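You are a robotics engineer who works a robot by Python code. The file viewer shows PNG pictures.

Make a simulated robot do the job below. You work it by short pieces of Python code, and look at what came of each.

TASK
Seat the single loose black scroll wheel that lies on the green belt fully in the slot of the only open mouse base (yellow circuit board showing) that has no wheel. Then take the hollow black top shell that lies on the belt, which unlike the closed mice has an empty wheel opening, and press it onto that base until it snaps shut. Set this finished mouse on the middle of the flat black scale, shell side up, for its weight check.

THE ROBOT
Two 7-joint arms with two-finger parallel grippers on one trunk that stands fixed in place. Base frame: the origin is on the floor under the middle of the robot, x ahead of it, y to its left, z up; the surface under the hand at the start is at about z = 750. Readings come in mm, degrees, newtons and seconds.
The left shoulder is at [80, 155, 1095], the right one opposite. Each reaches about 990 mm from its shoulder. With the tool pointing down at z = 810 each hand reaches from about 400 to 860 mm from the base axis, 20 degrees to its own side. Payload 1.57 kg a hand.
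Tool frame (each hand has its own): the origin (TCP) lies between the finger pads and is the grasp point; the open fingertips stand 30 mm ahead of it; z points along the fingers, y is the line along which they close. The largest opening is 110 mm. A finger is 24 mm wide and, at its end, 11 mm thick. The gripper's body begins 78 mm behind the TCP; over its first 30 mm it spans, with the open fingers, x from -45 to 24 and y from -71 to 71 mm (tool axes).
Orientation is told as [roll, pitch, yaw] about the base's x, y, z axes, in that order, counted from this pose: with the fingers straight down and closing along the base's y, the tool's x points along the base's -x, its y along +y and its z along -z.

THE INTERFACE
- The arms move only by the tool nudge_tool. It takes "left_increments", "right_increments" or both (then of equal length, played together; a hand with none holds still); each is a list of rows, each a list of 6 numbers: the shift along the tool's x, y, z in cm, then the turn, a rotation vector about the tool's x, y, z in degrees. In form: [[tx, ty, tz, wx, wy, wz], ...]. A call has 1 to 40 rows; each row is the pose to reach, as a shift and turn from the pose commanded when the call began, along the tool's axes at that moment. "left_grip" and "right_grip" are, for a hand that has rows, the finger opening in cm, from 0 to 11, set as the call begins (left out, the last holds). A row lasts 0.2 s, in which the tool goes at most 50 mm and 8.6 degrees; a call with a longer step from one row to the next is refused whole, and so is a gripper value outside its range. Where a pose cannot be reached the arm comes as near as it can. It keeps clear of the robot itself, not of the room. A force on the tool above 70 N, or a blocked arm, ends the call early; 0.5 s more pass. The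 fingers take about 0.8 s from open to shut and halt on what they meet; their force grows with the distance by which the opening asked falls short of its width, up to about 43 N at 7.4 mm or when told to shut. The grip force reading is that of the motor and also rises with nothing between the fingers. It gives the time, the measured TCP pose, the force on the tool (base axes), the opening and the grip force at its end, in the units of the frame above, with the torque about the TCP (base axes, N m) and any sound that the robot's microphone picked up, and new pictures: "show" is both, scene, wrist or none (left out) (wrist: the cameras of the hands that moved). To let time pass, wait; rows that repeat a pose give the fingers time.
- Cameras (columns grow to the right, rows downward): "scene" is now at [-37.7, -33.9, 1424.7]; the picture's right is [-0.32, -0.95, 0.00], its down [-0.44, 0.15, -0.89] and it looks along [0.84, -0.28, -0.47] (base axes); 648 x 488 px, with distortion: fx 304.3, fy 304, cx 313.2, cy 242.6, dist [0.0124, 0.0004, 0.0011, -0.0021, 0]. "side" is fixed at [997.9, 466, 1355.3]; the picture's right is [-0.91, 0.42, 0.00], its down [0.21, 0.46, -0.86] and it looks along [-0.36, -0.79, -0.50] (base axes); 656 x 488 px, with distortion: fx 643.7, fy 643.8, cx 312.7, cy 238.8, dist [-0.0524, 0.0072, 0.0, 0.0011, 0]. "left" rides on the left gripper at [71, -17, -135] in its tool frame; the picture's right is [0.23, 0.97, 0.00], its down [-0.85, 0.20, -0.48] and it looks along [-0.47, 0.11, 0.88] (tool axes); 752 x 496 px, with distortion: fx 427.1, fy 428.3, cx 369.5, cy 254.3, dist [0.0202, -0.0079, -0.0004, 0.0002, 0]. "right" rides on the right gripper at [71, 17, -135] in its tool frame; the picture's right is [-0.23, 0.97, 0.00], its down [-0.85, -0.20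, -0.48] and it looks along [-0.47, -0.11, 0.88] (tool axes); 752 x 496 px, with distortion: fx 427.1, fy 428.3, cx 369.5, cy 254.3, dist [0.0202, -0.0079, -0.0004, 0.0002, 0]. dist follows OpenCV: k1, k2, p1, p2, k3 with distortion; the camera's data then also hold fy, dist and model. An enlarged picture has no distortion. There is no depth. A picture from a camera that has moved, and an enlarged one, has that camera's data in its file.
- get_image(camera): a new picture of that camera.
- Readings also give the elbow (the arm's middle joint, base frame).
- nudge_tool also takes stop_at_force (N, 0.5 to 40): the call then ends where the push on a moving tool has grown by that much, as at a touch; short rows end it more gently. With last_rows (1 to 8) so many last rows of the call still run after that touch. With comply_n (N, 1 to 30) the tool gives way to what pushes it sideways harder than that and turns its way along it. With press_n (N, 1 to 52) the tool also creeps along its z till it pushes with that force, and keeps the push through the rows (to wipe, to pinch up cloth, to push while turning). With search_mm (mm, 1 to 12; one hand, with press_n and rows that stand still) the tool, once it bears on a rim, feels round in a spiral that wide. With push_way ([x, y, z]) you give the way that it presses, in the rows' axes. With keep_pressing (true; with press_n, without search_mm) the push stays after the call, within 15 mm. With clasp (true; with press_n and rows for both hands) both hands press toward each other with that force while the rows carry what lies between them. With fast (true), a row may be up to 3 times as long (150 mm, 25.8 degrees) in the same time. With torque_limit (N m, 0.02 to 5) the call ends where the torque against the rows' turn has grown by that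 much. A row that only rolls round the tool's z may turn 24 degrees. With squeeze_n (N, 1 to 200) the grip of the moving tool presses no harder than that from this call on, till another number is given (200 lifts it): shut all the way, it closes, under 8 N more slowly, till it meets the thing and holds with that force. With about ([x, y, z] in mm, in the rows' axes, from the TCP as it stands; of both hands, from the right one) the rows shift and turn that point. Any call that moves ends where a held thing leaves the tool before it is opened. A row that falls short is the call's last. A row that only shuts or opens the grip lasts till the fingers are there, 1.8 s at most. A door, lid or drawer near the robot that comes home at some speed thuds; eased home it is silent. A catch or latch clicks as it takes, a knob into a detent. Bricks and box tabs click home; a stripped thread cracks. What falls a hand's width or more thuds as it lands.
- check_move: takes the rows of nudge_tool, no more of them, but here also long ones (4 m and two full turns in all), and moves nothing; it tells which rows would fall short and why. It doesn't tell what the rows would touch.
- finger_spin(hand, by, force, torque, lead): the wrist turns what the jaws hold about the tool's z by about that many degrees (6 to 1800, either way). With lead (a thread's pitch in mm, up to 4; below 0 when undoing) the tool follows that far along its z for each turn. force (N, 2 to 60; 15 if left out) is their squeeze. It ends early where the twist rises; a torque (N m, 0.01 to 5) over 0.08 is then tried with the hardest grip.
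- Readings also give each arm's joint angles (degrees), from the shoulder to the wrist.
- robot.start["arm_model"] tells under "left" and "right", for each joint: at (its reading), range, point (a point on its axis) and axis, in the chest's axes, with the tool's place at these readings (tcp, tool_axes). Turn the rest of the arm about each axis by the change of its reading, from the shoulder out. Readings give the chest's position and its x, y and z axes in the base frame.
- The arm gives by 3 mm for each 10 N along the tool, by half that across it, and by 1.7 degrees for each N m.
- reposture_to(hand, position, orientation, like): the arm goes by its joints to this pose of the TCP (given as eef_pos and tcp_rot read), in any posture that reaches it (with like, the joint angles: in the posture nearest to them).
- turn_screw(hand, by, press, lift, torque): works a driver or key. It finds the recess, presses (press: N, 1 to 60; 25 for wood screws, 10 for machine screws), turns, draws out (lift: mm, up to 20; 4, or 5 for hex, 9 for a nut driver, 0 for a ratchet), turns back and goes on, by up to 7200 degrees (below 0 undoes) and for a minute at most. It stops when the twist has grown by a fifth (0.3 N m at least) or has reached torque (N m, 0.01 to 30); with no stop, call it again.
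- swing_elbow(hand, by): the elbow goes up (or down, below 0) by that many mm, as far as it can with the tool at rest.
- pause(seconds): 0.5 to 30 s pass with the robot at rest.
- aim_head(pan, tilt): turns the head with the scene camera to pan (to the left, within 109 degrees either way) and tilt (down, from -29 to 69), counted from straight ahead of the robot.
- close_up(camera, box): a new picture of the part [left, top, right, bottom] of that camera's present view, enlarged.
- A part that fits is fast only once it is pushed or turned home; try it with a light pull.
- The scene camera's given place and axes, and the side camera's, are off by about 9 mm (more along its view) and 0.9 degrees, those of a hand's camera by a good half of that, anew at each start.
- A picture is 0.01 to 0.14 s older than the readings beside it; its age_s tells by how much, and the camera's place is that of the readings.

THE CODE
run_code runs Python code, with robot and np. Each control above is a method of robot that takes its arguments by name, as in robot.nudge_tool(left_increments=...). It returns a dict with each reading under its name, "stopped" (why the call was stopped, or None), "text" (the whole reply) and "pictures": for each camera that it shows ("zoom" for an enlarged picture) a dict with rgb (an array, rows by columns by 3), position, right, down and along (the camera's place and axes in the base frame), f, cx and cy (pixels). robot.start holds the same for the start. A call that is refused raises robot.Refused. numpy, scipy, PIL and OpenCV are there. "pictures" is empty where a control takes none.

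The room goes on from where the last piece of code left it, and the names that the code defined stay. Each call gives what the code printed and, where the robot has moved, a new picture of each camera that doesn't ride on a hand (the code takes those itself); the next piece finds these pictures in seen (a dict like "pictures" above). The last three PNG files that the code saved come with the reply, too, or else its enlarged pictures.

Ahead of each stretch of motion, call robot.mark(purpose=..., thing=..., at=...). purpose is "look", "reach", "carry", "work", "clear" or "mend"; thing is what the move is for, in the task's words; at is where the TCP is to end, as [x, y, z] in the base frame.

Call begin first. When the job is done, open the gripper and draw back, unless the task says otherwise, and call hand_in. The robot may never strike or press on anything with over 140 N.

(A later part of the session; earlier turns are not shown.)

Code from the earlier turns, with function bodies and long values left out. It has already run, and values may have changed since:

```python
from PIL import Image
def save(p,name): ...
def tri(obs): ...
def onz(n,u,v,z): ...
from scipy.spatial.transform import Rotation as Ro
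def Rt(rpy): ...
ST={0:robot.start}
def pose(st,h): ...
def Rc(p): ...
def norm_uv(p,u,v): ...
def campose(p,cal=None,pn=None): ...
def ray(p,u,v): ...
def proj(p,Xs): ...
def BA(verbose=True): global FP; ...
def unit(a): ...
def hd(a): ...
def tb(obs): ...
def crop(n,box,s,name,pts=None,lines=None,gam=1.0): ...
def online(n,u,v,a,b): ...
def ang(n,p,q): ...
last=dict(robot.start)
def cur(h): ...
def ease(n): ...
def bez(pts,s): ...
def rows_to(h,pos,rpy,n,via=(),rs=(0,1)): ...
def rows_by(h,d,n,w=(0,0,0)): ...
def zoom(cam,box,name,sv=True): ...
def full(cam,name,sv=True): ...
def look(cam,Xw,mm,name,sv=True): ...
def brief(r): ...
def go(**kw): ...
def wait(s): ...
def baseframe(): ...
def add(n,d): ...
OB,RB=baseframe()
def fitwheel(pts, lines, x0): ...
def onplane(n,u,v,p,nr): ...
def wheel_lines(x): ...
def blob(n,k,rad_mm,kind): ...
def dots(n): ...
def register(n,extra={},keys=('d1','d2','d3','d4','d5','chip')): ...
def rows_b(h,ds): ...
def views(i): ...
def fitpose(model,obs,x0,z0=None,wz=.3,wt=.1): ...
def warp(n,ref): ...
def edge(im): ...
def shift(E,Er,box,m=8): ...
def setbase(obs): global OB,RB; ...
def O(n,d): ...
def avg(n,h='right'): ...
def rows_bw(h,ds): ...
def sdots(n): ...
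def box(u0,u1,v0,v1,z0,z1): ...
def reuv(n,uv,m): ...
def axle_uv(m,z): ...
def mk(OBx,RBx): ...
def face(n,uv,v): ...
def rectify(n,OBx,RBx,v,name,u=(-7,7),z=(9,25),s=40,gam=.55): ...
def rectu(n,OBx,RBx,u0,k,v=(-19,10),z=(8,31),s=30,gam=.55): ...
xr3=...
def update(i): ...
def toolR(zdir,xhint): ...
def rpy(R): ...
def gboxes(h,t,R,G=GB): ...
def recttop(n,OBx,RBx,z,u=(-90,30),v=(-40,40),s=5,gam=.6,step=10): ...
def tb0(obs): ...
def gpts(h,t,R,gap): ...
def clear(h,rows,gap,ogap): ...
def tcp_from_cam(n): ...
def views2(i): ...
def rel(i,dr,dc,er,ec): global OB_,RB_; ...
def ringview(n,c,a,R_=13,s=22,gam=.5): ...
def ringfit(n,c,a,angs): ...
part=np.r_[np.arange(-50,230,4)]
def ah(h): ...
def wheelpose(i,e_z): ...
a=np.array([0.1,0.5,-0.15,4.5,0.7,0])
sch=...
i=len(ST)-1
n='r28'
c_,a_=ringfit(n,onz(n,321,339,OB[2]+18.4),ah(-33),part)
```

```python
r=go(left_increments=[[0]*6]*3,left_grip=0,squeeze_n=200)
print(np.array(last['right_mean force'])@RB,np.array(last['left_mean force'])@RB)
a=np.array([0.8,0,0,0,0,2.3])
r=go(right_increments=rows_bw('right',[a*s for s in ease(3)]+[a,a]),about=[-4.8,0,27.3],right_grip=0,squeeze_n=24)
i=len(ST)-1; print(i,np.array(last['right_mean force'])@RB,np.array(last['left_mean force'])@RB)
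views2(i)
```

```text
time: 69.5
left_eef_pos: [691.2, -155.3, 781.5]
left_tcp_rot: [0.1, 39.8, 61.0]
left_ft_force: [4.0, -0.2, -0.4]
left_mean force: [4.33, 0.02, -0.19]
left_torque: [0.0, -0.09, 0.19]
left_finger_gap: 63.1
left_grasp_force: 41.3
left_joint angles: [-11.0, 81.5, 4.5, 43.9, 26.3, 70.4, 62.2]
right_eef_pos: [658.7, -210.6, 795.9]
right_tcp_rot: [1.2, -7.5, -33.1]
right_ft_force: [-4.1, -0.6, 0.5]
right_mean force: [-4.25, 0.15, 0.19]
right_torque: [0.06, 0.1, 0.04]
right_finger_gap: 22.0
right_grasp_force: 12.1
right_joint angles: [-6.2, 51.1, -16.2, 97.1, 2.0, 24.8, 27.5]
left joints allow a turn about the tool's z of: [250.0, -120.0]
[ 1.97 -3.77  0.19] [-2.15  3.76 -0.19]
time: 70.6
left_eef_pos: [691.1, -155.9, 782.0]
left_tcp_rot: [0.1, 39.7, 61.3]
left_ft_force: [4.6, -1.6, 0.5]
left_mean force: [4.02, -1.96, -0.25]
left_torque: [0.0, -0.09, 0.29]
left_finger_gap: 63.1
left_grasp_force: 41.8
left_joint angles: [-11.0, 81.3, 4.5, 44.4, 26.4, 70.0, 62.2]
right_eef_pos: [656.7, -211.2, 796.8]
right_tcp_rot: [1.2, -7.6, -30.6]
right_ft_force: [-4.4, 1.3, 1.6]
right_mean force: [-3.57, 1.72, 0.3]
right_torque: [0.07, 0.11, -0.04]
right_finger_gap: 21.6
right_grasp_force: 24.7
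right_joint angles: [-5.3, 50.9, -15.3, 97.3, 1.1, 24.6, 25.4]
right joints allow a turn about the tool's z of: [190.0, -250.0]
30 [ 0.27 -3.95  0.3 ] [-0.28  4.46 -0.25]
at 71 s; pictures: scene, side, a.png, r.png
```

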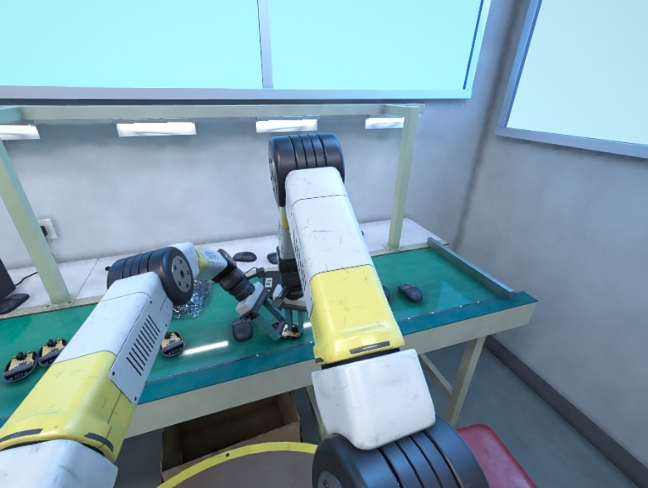

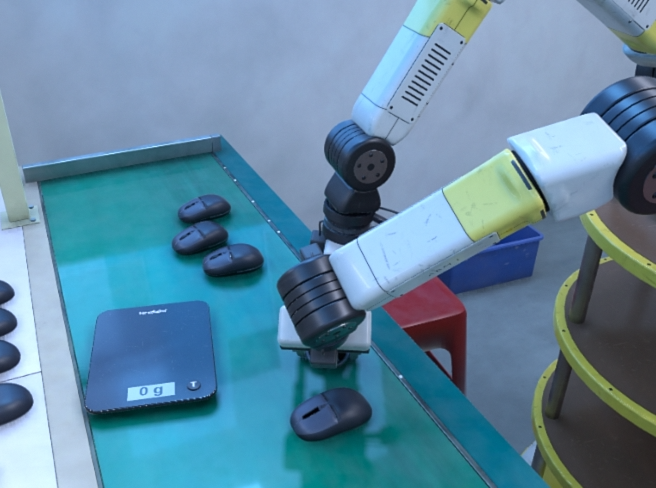

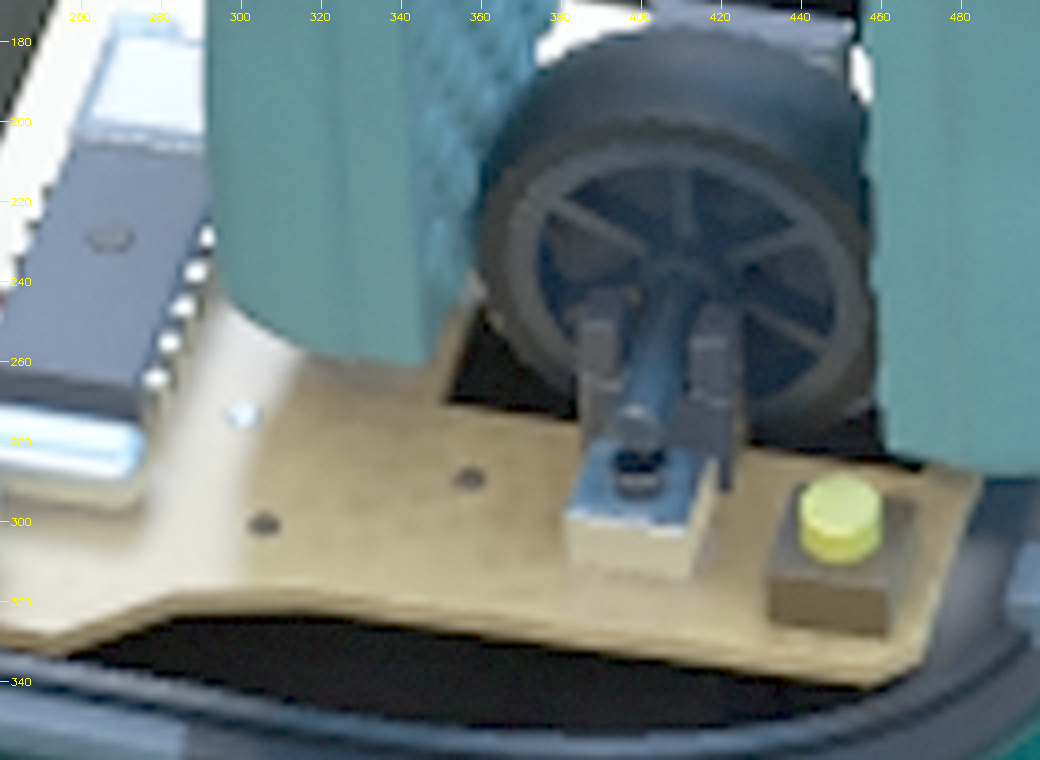

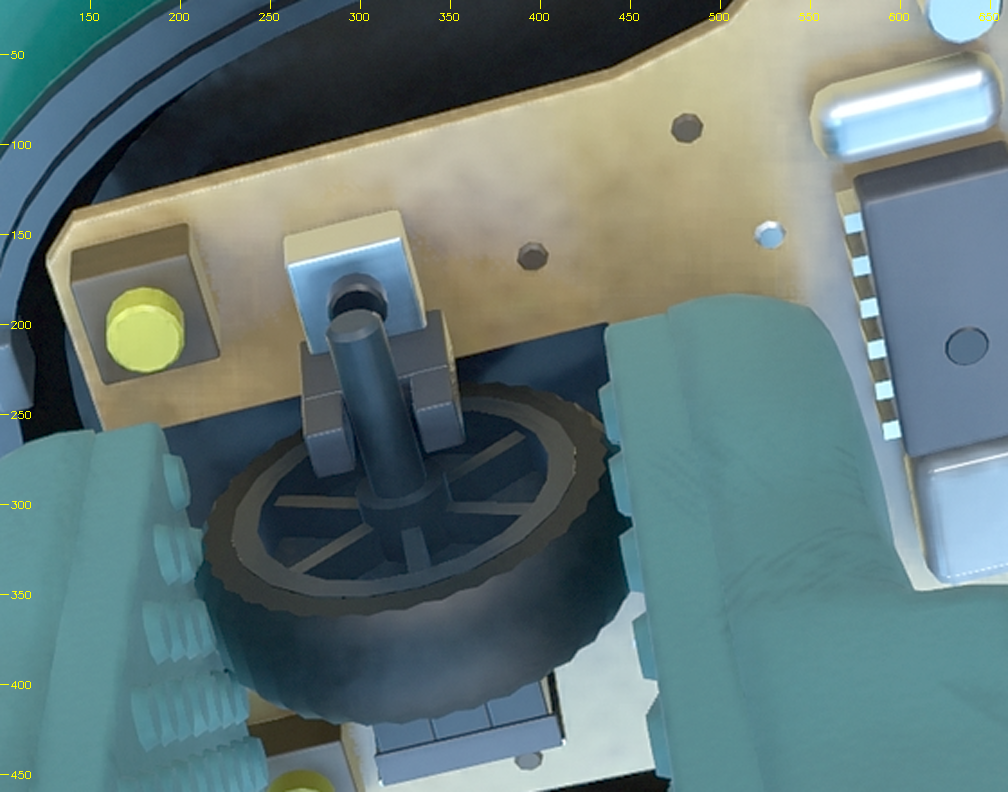

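```python
sch=[.5,1.3,2.2,3.1,3.9,4.4,4.6,4.6,4.6,4.6]
r=go(right_increments=rows_bw('right',[[0.05*v,v,0.08*v,0,0,.25*v] for v in sch]),about=[2.2,0,27.3],stop_at_force=12)
i=len(ST)-1; print(i,np.array(last['right_mean force'])@RB,np.array(last['left_mean force'])@RB)
views2(i)
```

```text
time: 72.8
left_eef_pos: [691.7, -156.5, 782.5]
left_tcp_rot: [-0.1, 39.8, 61.6]
left_ft_force: [7.4, -4.2, -0.8]
left_mean force: [7.47, -3.71, -0.1]
left_torque: [0.0, -0.16, 0.58]
left_finger_gap: 63.1
left_grasp_force: 41.1
left_joint angles: [-10.9, 81.1, 4.5, 44.7, 26.5, 69.5, 62.4]
right_eef_pos: [660.5, -211.8, 796.0]
right_tcp_rot: [1.3, -7.2, -29.5]
right_ft_force: [-7.5, 4.1, 1.2]
right_mean force: [-7.62, 3.84, 1.04]
right_torque: [0.12, 0.19, -0.02]
right_finger_gap: 21.6
right_grasp_force: 25.4
right_joint angles: [-4.5, 51.0, -14.6, 96.6, 0.8, 25.3, 24.1]
right joints allow a turn about the tool's z of: [190.0, -250.0]
31 [ 0.42 -8.52  1.04] [-0.46  8.33 -0.1 ]
r31 d4 [568.73 313.58] off mm [0.15 0.72]
at 73 s; pictures: scene, side, a.png, r.png
```

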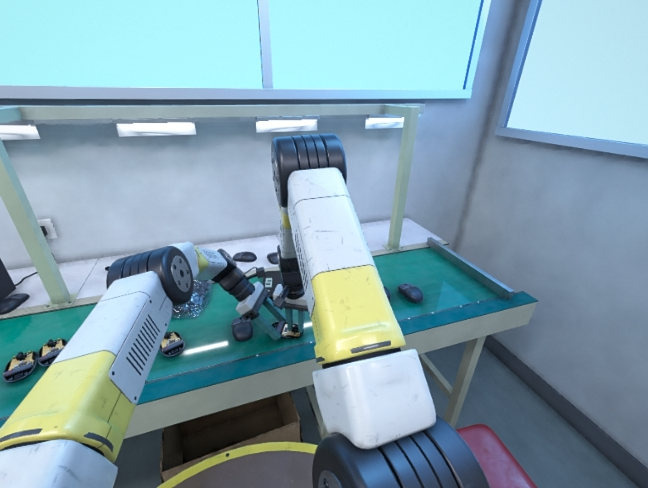

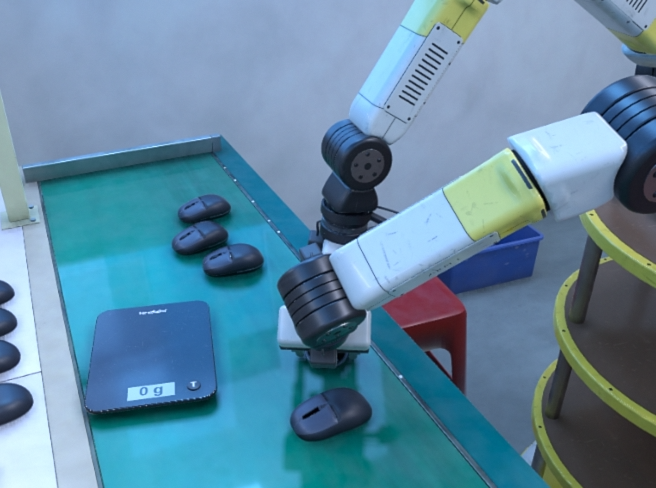

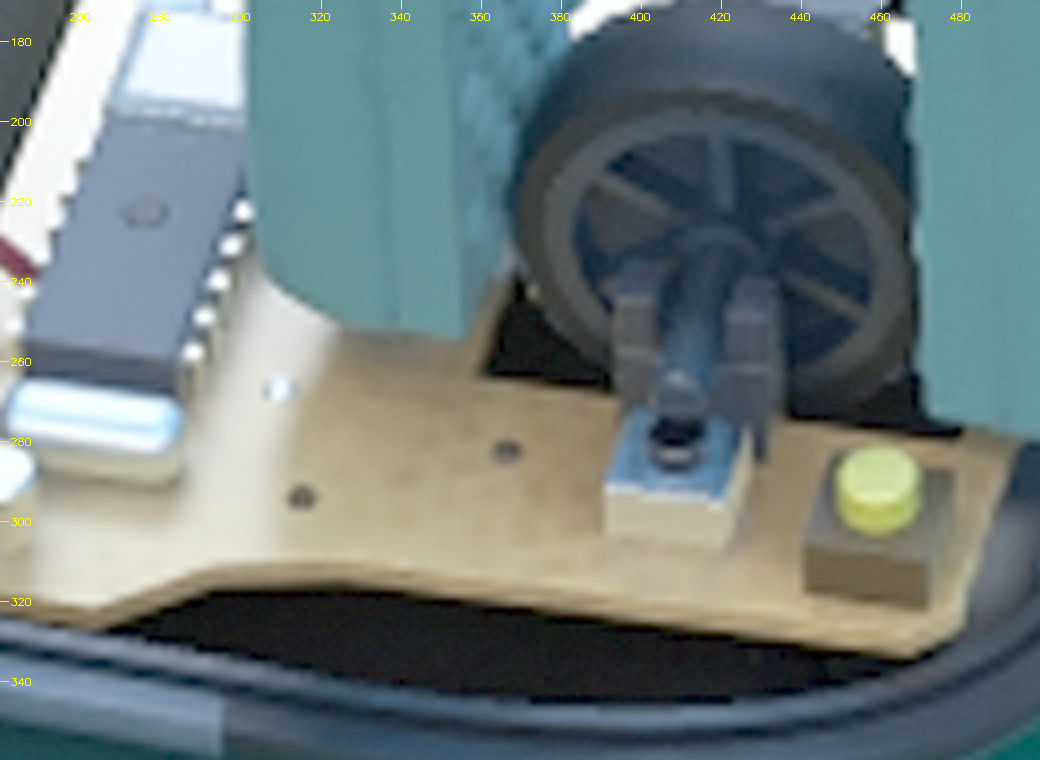

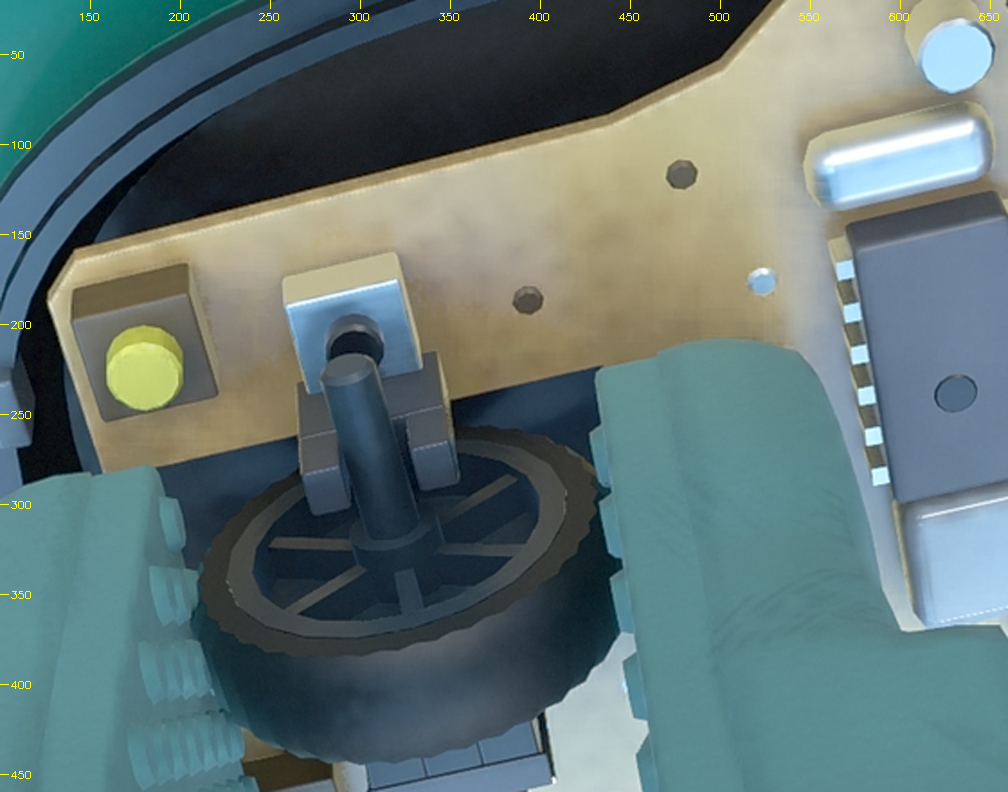

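```python
rel(31,dict(B=(180.5,228),d2=(478.5,116.5),d3=(393,186),chip=(631,238),pF=(280.5,292.5),pR=(341.5,277.5)),dict(B=(459.5,289),d2=(315,294),d3=(366.7,282.3),chip=(276,222.5),bF=(408.5,277.3)),(293.5,224),(410.3,269))
n='r31'; c_,a_=ringfit(n,onz(n,320,320,OB[2]+18.4),ah(-27),part); print((c_-OB)@RB,a_@RB)
sch=[.5,1.3,2.3,3.3,4.3,5.1,5.6,5.8,5.8,5.8,5.8]
r=go(right_increments=rows_bw('right',[[0.03*v,v,0.08*v,0,0,.05*v] for v in sch]),about=[2.2,0,27.3],stop_at_force=12)
i=len(ST)-1; print(i,np.array(last['right_mean force'])@RB,np.array(last['left_mean force'])@RB)
views2(i)
```

```text
base moved [0.34 2.27 0.  ] 0.7049053720769933
r31 6 [ 2.54 -1.31  1.07  0.    0.01 -0.01] rms mm 0.07945968977202507
c31 5 [-0.88  0.4   0.02 -0.01 -0.03  0.16] rms mm 0.06534514146147681
end [  0.44 -14.22  17.67] [0.12, 0.12]
end by cam [ -0.1  -14.16  17.35]
r31 end [ -0.2  -14.43  17.67] hub [ 0.12 -4.31 17.67] ringc [ 0.26 -3.37 17.67] yaw 1.8482818256796025 0.6712498880298294 stub u 0.37119113883707766
r31 tilt 0.26 heading -117.98 radii [7.64 9.03] mad 0.028
[ 0.32 -4.27 17.76] [-0.02  1.    0.  ]
time: 75.2
left_eef_pos: [693.8, -157.4, 782.3]
left_tcp_rot: [-0.6, 39.8, 62.1]
left_ft_force: [11.6, -6.7, -0.2]
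left_mean force: [11.76, -6.62, -0.09]
left_torque: [-0.03, -0.22, 0.85]
left_finger_gap: 63.1
left_grasp_force: 41.9
left_joint angles: [-10.9, 80.9, 4.6, 45.1, 26.8, 68.7, 62.5]
right_eef_pos: [662.4, -213.8, 796.5]
right_tcp_rot: [1.2, -6.7, -29.4]
right_ft_force: [-11.1, 7.2, 2.1]
right_mean force: [-11.85, 6.49, 1.33]
right_torque: [0.14, 0.34, 0.02]
right_finger_gap: 21.6
right_grasp_force: 25.5
right_joint angles: [-4.0, 51.4, -14.3, 95.4, 0.9, 26.4, 23.8]
right joints allow a turn about the tool's z of: [190.0, -240.0]
32 [  0.04 -13.51   1.33] [ 0.12 13.49 -0.09]
at 75 s; pictures: scene, side, a.png, r.png
```

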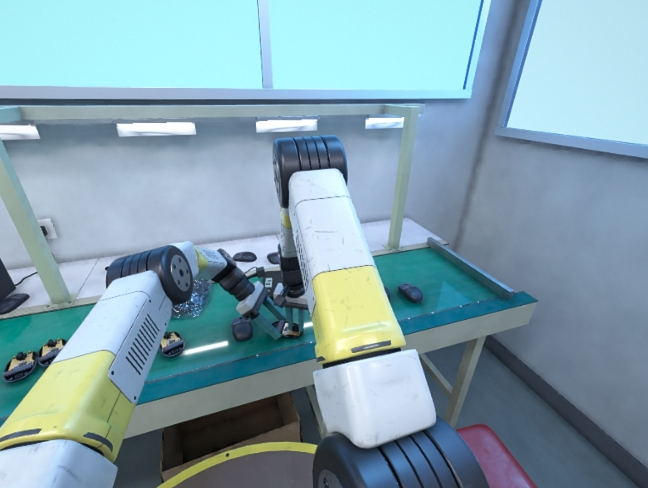

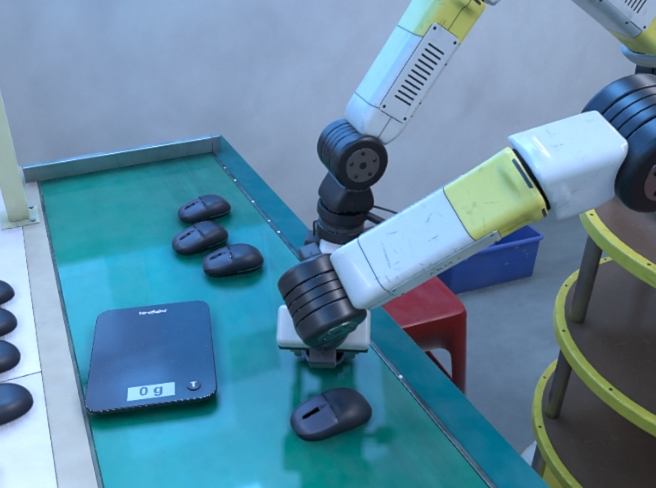

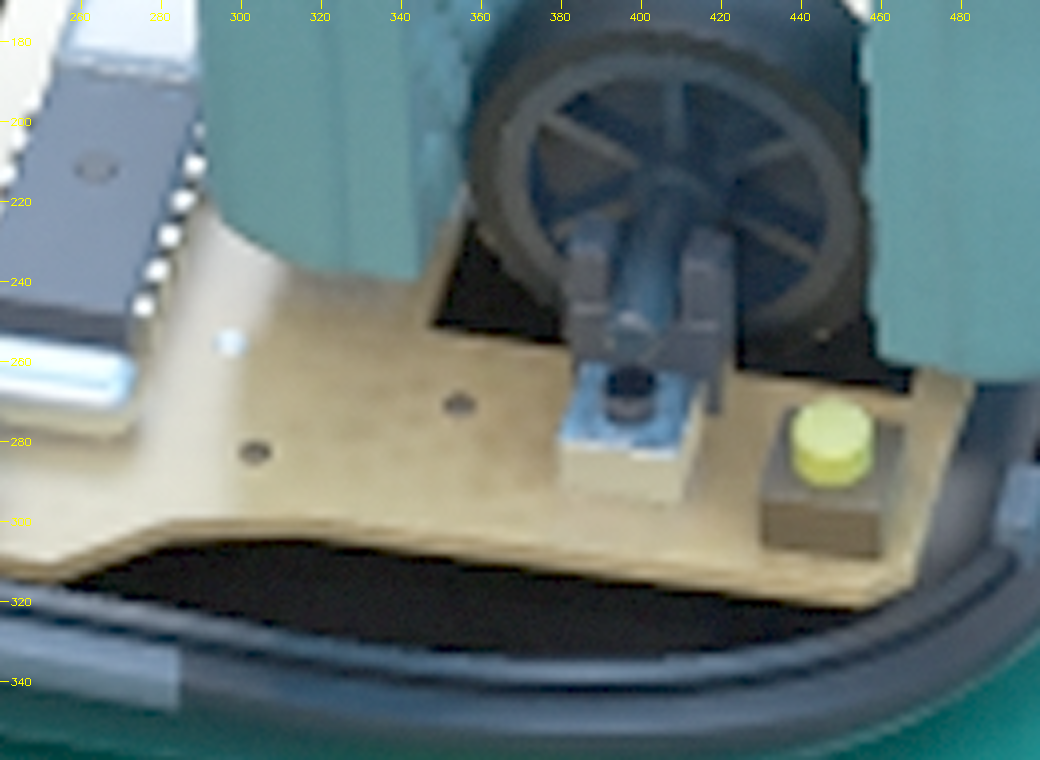

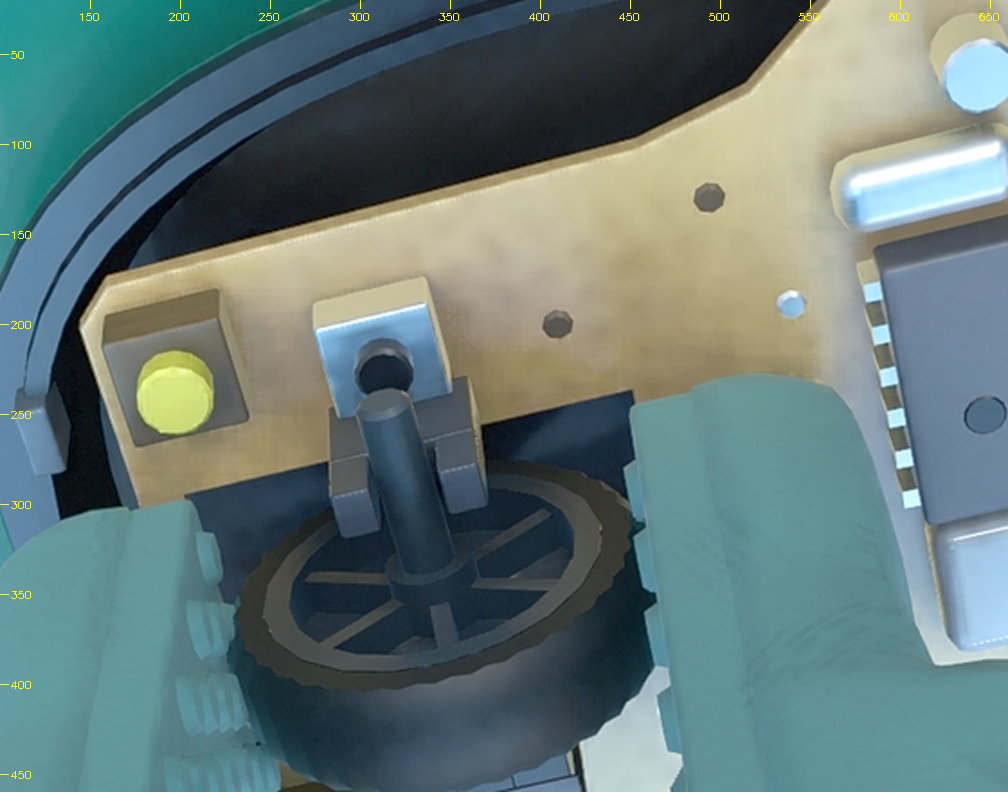

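```python
rel(32,dict(B=(197.5,241.5),d2=(494,129),d3=(409.5,199.5),chip=(647.5,250),pF=(298.5,305),pR=(358.5,290.5)),dict(B=(448,276.5),d2=(303.7,282.7),d3=(354.7,270.7),chip=(264,211.5),bF=(397.3,266)),(313.5,244),(398.2,254.8))
n='r32'; c_,a_=ringfit(n,onz(n,340,339,OB[2]+18.4),ah(-27),part); print((c_-OB)@RB,a_@RB)
print('end at z=18.3:',(onz('r31',293.5,224,OB[2]+18.3)-OB)@RB,(onz('r32',313.5,244,OB[2]+18.3)-OB)@RB)
sch=[.4,1.1,1.9,2.7,3.4,3.8,4.0,4.0,4.0,4.0]
r=go(right_increments=rows_bw('right',[[0.03*v,v,0.08*v,0.1*v,0,.15*v] for v in sch]),about=[2.2,0,27.3],stop_at_force=12)
i=len(ST)-1; print(i,np.array(last['right_mean force'])@RB,np.array(last['left_mean force'])@RB)
views2(i)
```

```text
base moved [-0.19  3.37  0.  ] 0.45393098105842
r32 6 [ 1.96 -1.8   1.13  0.01  0.   -0.02] rms mm 0.07164898371603201
c32 5 [-0.99  0.39  0.05 -0.01 -0.03  0.14] rms mm 0.04083225103817934
end [  0.26 -13.54  17.7 ] [0.02, 0.02]
end by cam [ -0.19 -13.4   17.32]
r32 end [ -0.3 -13.7  17.7] hub [ 0.06 -3.63 17.7 ] ringc [ 0.2  -2.69 17.7 ] yaw 2.091466387764404 1.0337496488642492 stub u 0.36877235363134553
r32 tilt -0.04 heading -117.77 radii [7.64 9.02] mad 0.031
[ 0.26 -3.57 17.77] [-0.01  1.   -0.  ]
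end at z=18.3: [  0.34 -18.03  18.3 ] [  0.2  -13.88  18.3 ]
time: 77.4
left_eef_pos: [695.7, -157.7, 783.6]
left_tcp_rot: [-0.7, 39.7, 62.1]
left_ft_force: [14.2, -7.7, 0.6]
left_mean force: [14.92, -8.58, 0.01]
left_torque: [-0.04, -0.26, 1.03]
left_finger_gap: 63.1
left_grasp_force: 40.9
left_joint angles: [-10.9, 80.8, 4.6, 45.2, 26.9, 68.3, 62.6]
right_eef_pos: [665.2, -215.4, 795.8]
right_tcp_rot: [1.3, -6.5, -28.5]
right_ft_force: [-15.0, 8.7, 1.5]
right_mean force: [-15.08, 8.58, 1.76]
right_torque: [0.29, 0.38, 0.12]
right_finger_gap: 21.6
right_grasp_force: 25.1
right_joint angles: [-3.4, 51.5, -13.8, 94.7, 0.6, 26.9, 22.8]
right joints allow a turn about the tool's z of: [190.0, -240.0]
33 [ -0.37 -17.35   1.76] [ 0.45 17.21  0.01]
at 77 s; pictures: scene, side, a.png, r.png
```

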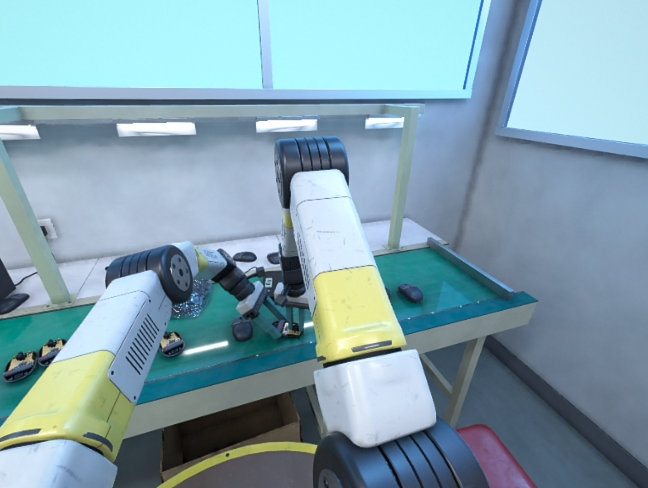

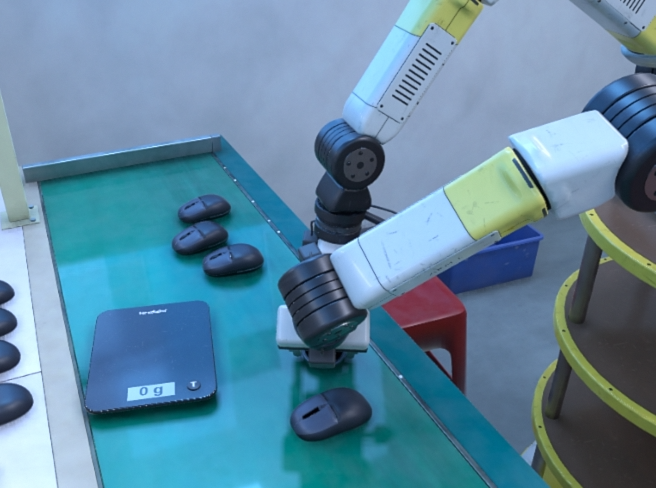

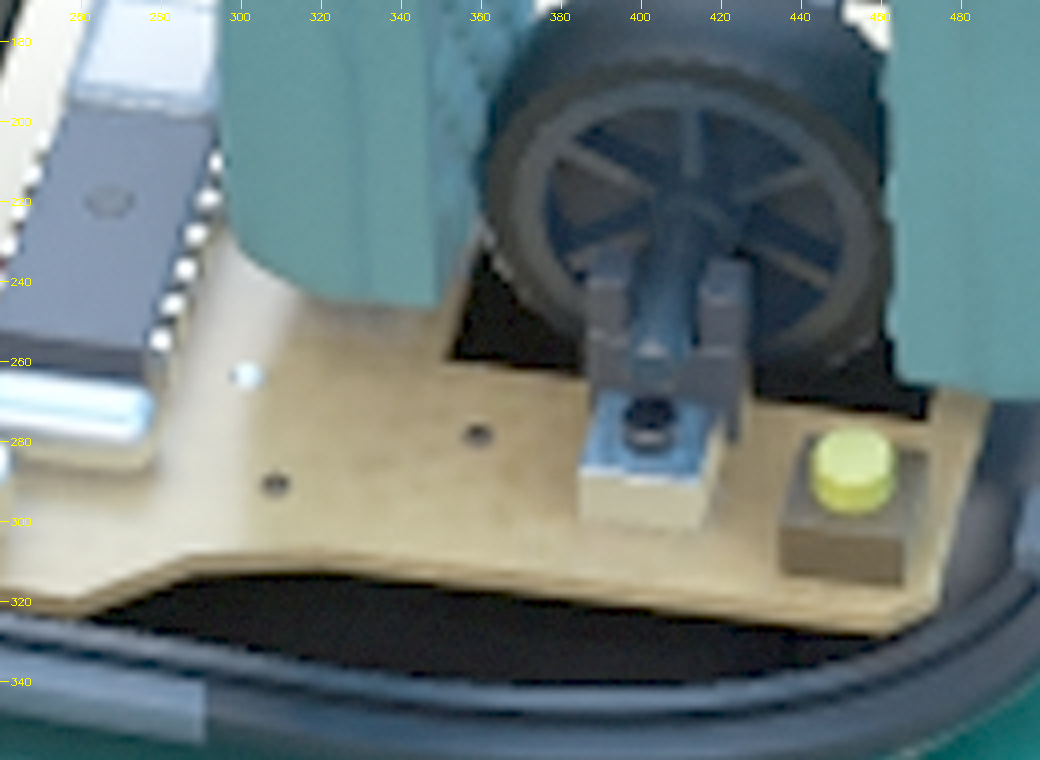

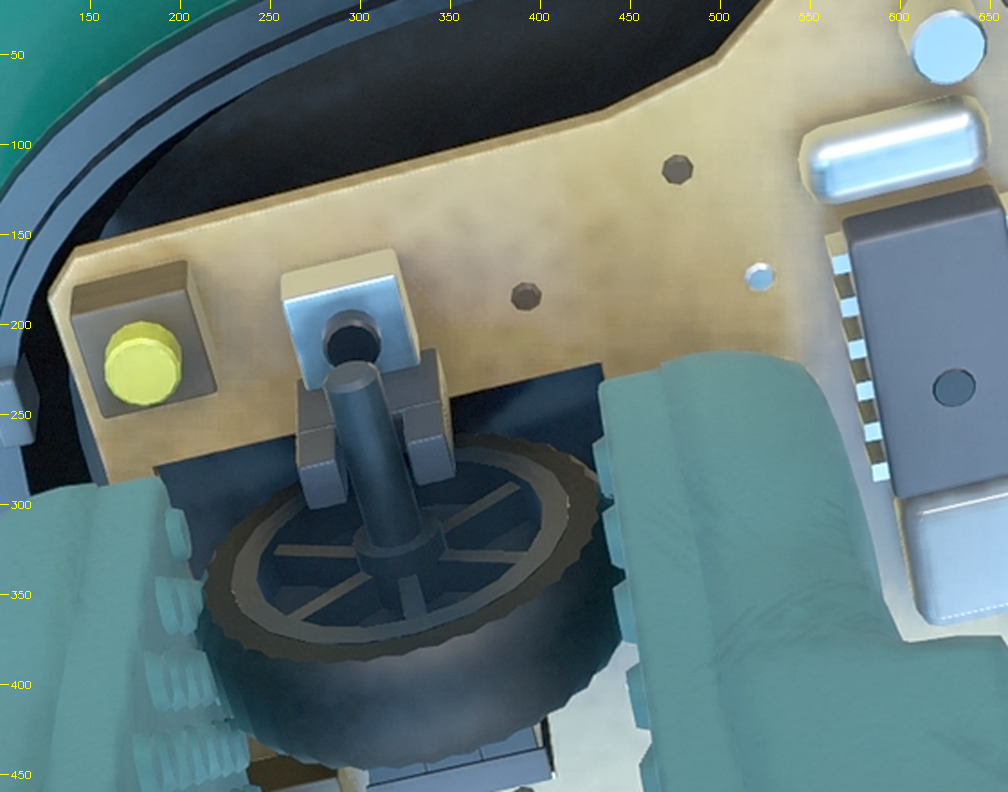

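```python
rel(33,dict(B=(179.5,225),d2=(476.5,113.5),d3=(392,184.5),chip=(630,235),pF=(279,289),pR=(340,273.5),sFF=(185,279),sRF=(434,221)),dict(B=(453,283.5),d2=(308.7,290.5),d3=(359.3,278.3),chip=(267,219.5),bF=(402.3,273.5)),(295,228),(402.7,261.3))
print('end at z=18.3:',(onz('r33',295,228,OB[2]+18.3)-OB)@RB)
n='r33'; c_,a_=ringfit(n,onz(n,322,323,OB[2]+18.9),ah(-27),part); print((c_-OB)@RB,a_@RB)
print('front corner',tb([('r33',190,284),('c33',464,264)]),'rear',tb([('r33',432,231),('c33',349,246)]))
t,R=cur('right'); print(RB.T@R)
crop('lothers',[320,170,480,280],6,'a',gam=.6); crop('lothers',[380,370,700,490],3.4,'b',gam=.6)
Rr3=Ro.from_euler('xyz',xr3[3:],degrees=True).as_matrix()
Image.fromarray(np.hstack([recttop('lref3',xr3[:3],Rr3,18.3,u=(-15,15),v=(-18,12),s=18,step=2),recttop('r33',OB,RB,18.3,u=(-15,15),v=(-18,12),s=18,step=2)])).save('c.png')
```

```text
base moved [0.18 2.39 0.  ] 0.853861518652181
r33 8 [ 2.86 -1.05  1.06  0.01  0.   -0.04] rms mm 0.07771846320139572
c33 5 [-1.51  0.28  0.16 -0.01 -0.05 -0.02] rms mm 0.08516437734114461
end [  0.26 -13.72  18.04] [0.01, 0.01]
end by cam [ -0.18 -13.03  17.21]
r33 end [ -0.33 -13.57  18.04] hub [ 0.02 -3.54 18.04] ringc [ 0.15 -2.61 18.04] yaw 1.964872195255873 0.843746931488369 stub u 0.2915960876209124
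end at z=18.3: [  0.23 -13.87  18.3 ]
r33 tilt 0.01 heading -116.74 radii [7.59 8.97] mad 0.022
[ 0.18 -3.9  18.41] [-0.01  1.    0.  ]
front corner (array([11.46, -8.8 , 14.64]), [0.05, 0.05]) rear (array([-11.64,  -8.92,  15.7 ]), [0.05, 0.05])
[[-0.02 -1.   -0.02]
 [-0.99  0.01  0.11]
 [-0.11  0.02 -0.99]]
at 77 s; pictures: a.png, b.png, c.png
```

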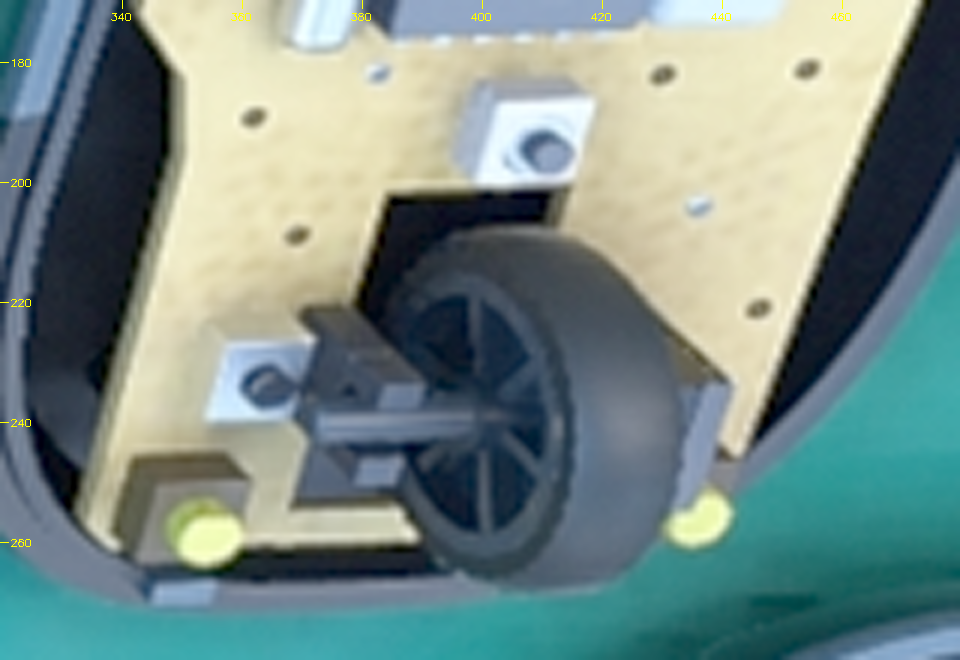

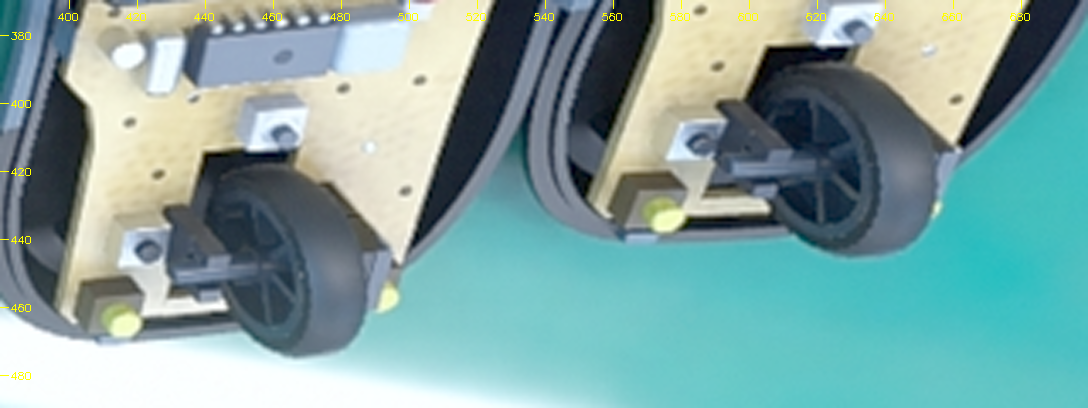

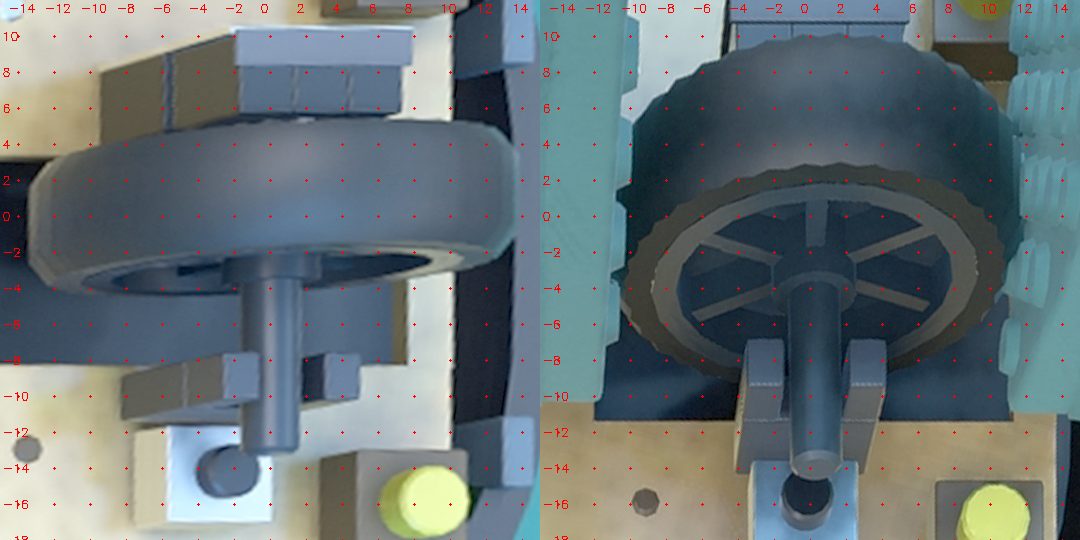

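```python
sch=[.5,1.4,2.5,3.6,4.7,5.5,6.0,6.2,6.2,6.2,6.2]
r=go(right_increments=rows_bw('right',[[0.0*v,v,0.1*v,0.1*v,0,.17*v] for v in sch]),about=[2.2,0,27.3],stop_at_force=12)
i=len(ST)-1; print(i,np.array(last['right_mean force'])@RB,np.array(last['left_mean force'])@RB)
views2(i)
```

```text
time: 79.8
left_eef_pos: [696.1, -157.9, 782.9]
left_tcp_rot: [-1.1, 39.6, 62.3]
left_ft_force: [18.9, -9.5, -2.3]
left_mean force: [19.04, -9.07, -2.58]
left_torque: [-0.07, -0.32, 1.23]
left_finger_gap: 63.1
left_grasp_force: 41.2
left_joint angles: [-10.8, 80.6, 4.6, 45.5, 27.1, 67.8, 62.6]
right_eef_pos: [668.7, -218.5, 797.9]
right_tcp_rot: [1.5, -6.8, -27.0]
right_ft_force: [-18.6, 9.4, 1.9]
right_mean force: [-18.83, 8.91, 2.11]
right_torque: [0.36, 0.51, 0.13]
right_finger_gap: 21.6
right_grasp_force: 26.1
right_joint angles: [-2.9, 51.6, -13.3, 94.2, 0.1, 27.0, 21.5]
right joints allow a turn about the tool's z of: [190.0, -240.0]
34 [  0.81 -20.82   2.11] [-0.77 21.08 -2.58]
r34 d5 [574.3  374.34] off mm [-0.22 -0.9 ]
at 80 s; pictures: scene, side, a.png, r.png
```

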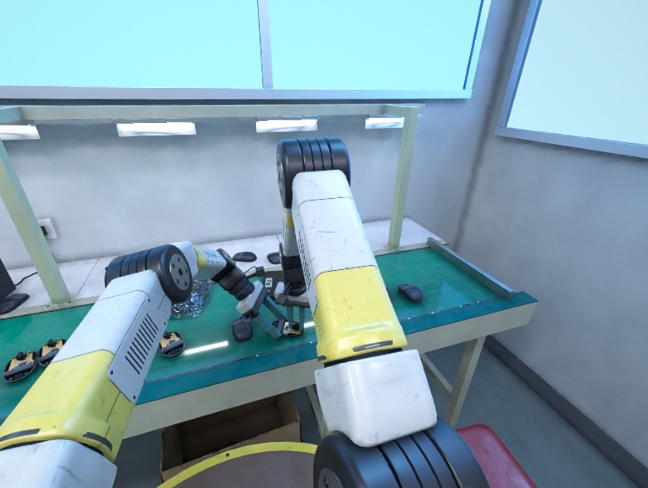

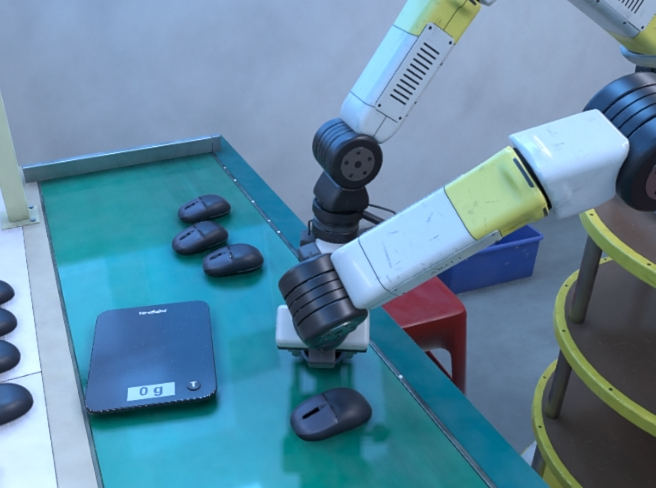

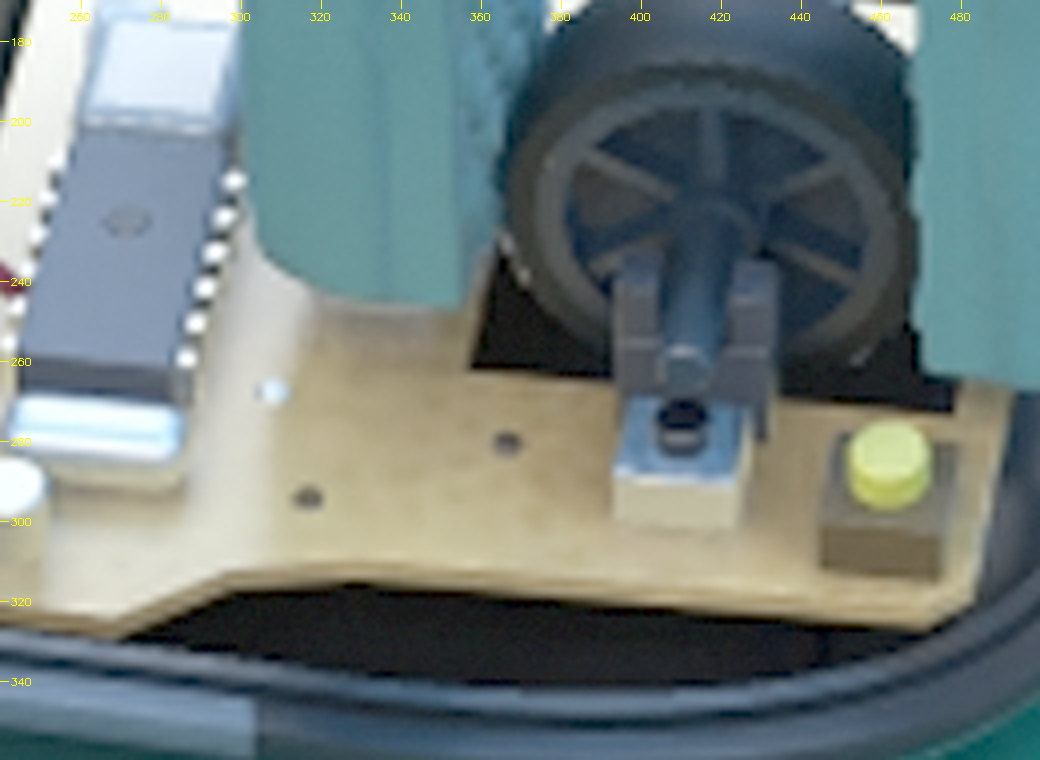

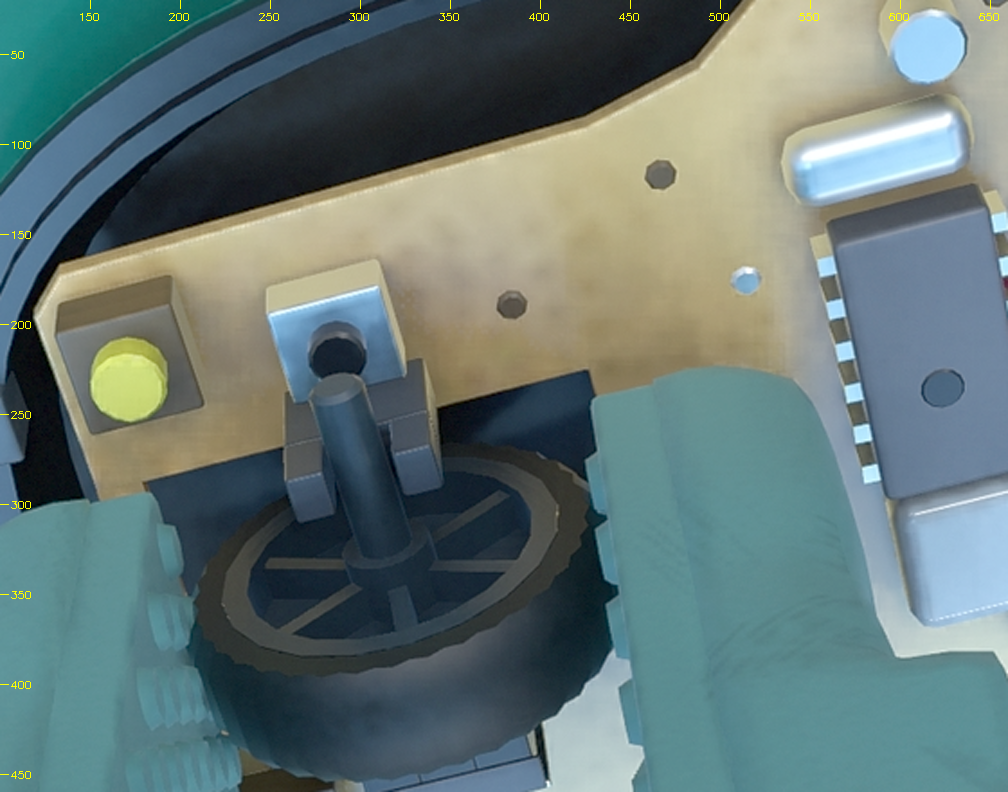

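```python
rel(34,dict(B=(171.5,235),d2=(467,116.5),d3=(384,189),chip=(623.5,235),pF=(273,296.5),pR=(333,280),sFF=(179.5,287.5),sRF=(427,224.5)),dict(B=(462,282),d2=(316.7,294),d3=(366.7,280),chip=(271.5,224.5),bF=(410.5,273.5)),(287.5,234.5),(411,261.3))
a=np.array([0.2,-16,-1.5,-0.8,0,-1.5])
r=go(right_increments=rows_bw('right',[a*s for s in ease(7)]+[a,a,a]),about=[2.2,0,27.3])
i=len(ST)-1; print(i,np.array(last['right_mean force'])@RB,np.array(last['left_mean force'])@RB)
OB-=RB[:,1]*8
views2(i)
```

```text
base moved [0.01 4.31 0.  ] 2.8146919719956998
r34 8 [ 3.7  -0.2   1.6  -0.01  0.01 -0.04] rms mm 0.09007812998112183
c34 5 [-1.71  0.26  0.2  -0.01 -0.05 -0.1 ] rms mm 0.09697437615996186
end [  0.26 -13.8   18.13] [0.06, 0.06]
end by cam [ -0.46 -12.98  17.61]
r34 end [ -0.59 -13.34  18.13] hub [-0.01 -3.28 18.13] ringc [ 0.14 -2.35 18.13] yaw 3.2755705376857422 2.1996279427857495 stub u 0.5216711539883542
time: 81.9
left_eef_pos: [691.8, -156.9, 782.6]
left_tcp_rot: [-0.1, 39.8, 61.1]
left_ft_force: [5.0, -2.7, -1.3]
left_mean force: [5.6, -2.41, -1.01]
left_torque: [-0.01, -0.11, 0.29]
left_finger_gap: 63.1
left_grasp_force: 41.5
left_joint angles: [-11.0, 81.3, 4.5, 44.4, 26.4, 69.9, 62.1]
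right_eef_pos: [661.0, -214.9, 796.4]
right_tcp_rot: [1.3, -7.4, -28.9]
right_ft_force: [-5.8, 2.1, 1.0]
right_mean force: [-5.5, 2.52, 0.54]
right_torque: [0.1, 0.15, 0.06]
right_finger_gap: 21.6
right_grasp_force: 25.2
right_joint angles: [-4.0, 51.0, -14.4, 96.5, 0.6, 25.0, 23.4]
right joints allow a turn about the tool's z of: [190.0, -240.0]
35 [ 0.01 -6.05  0.54] [-0.15  6.09 -1.01]
at 82 s; pictures: scene, side, a.png, r.png
```

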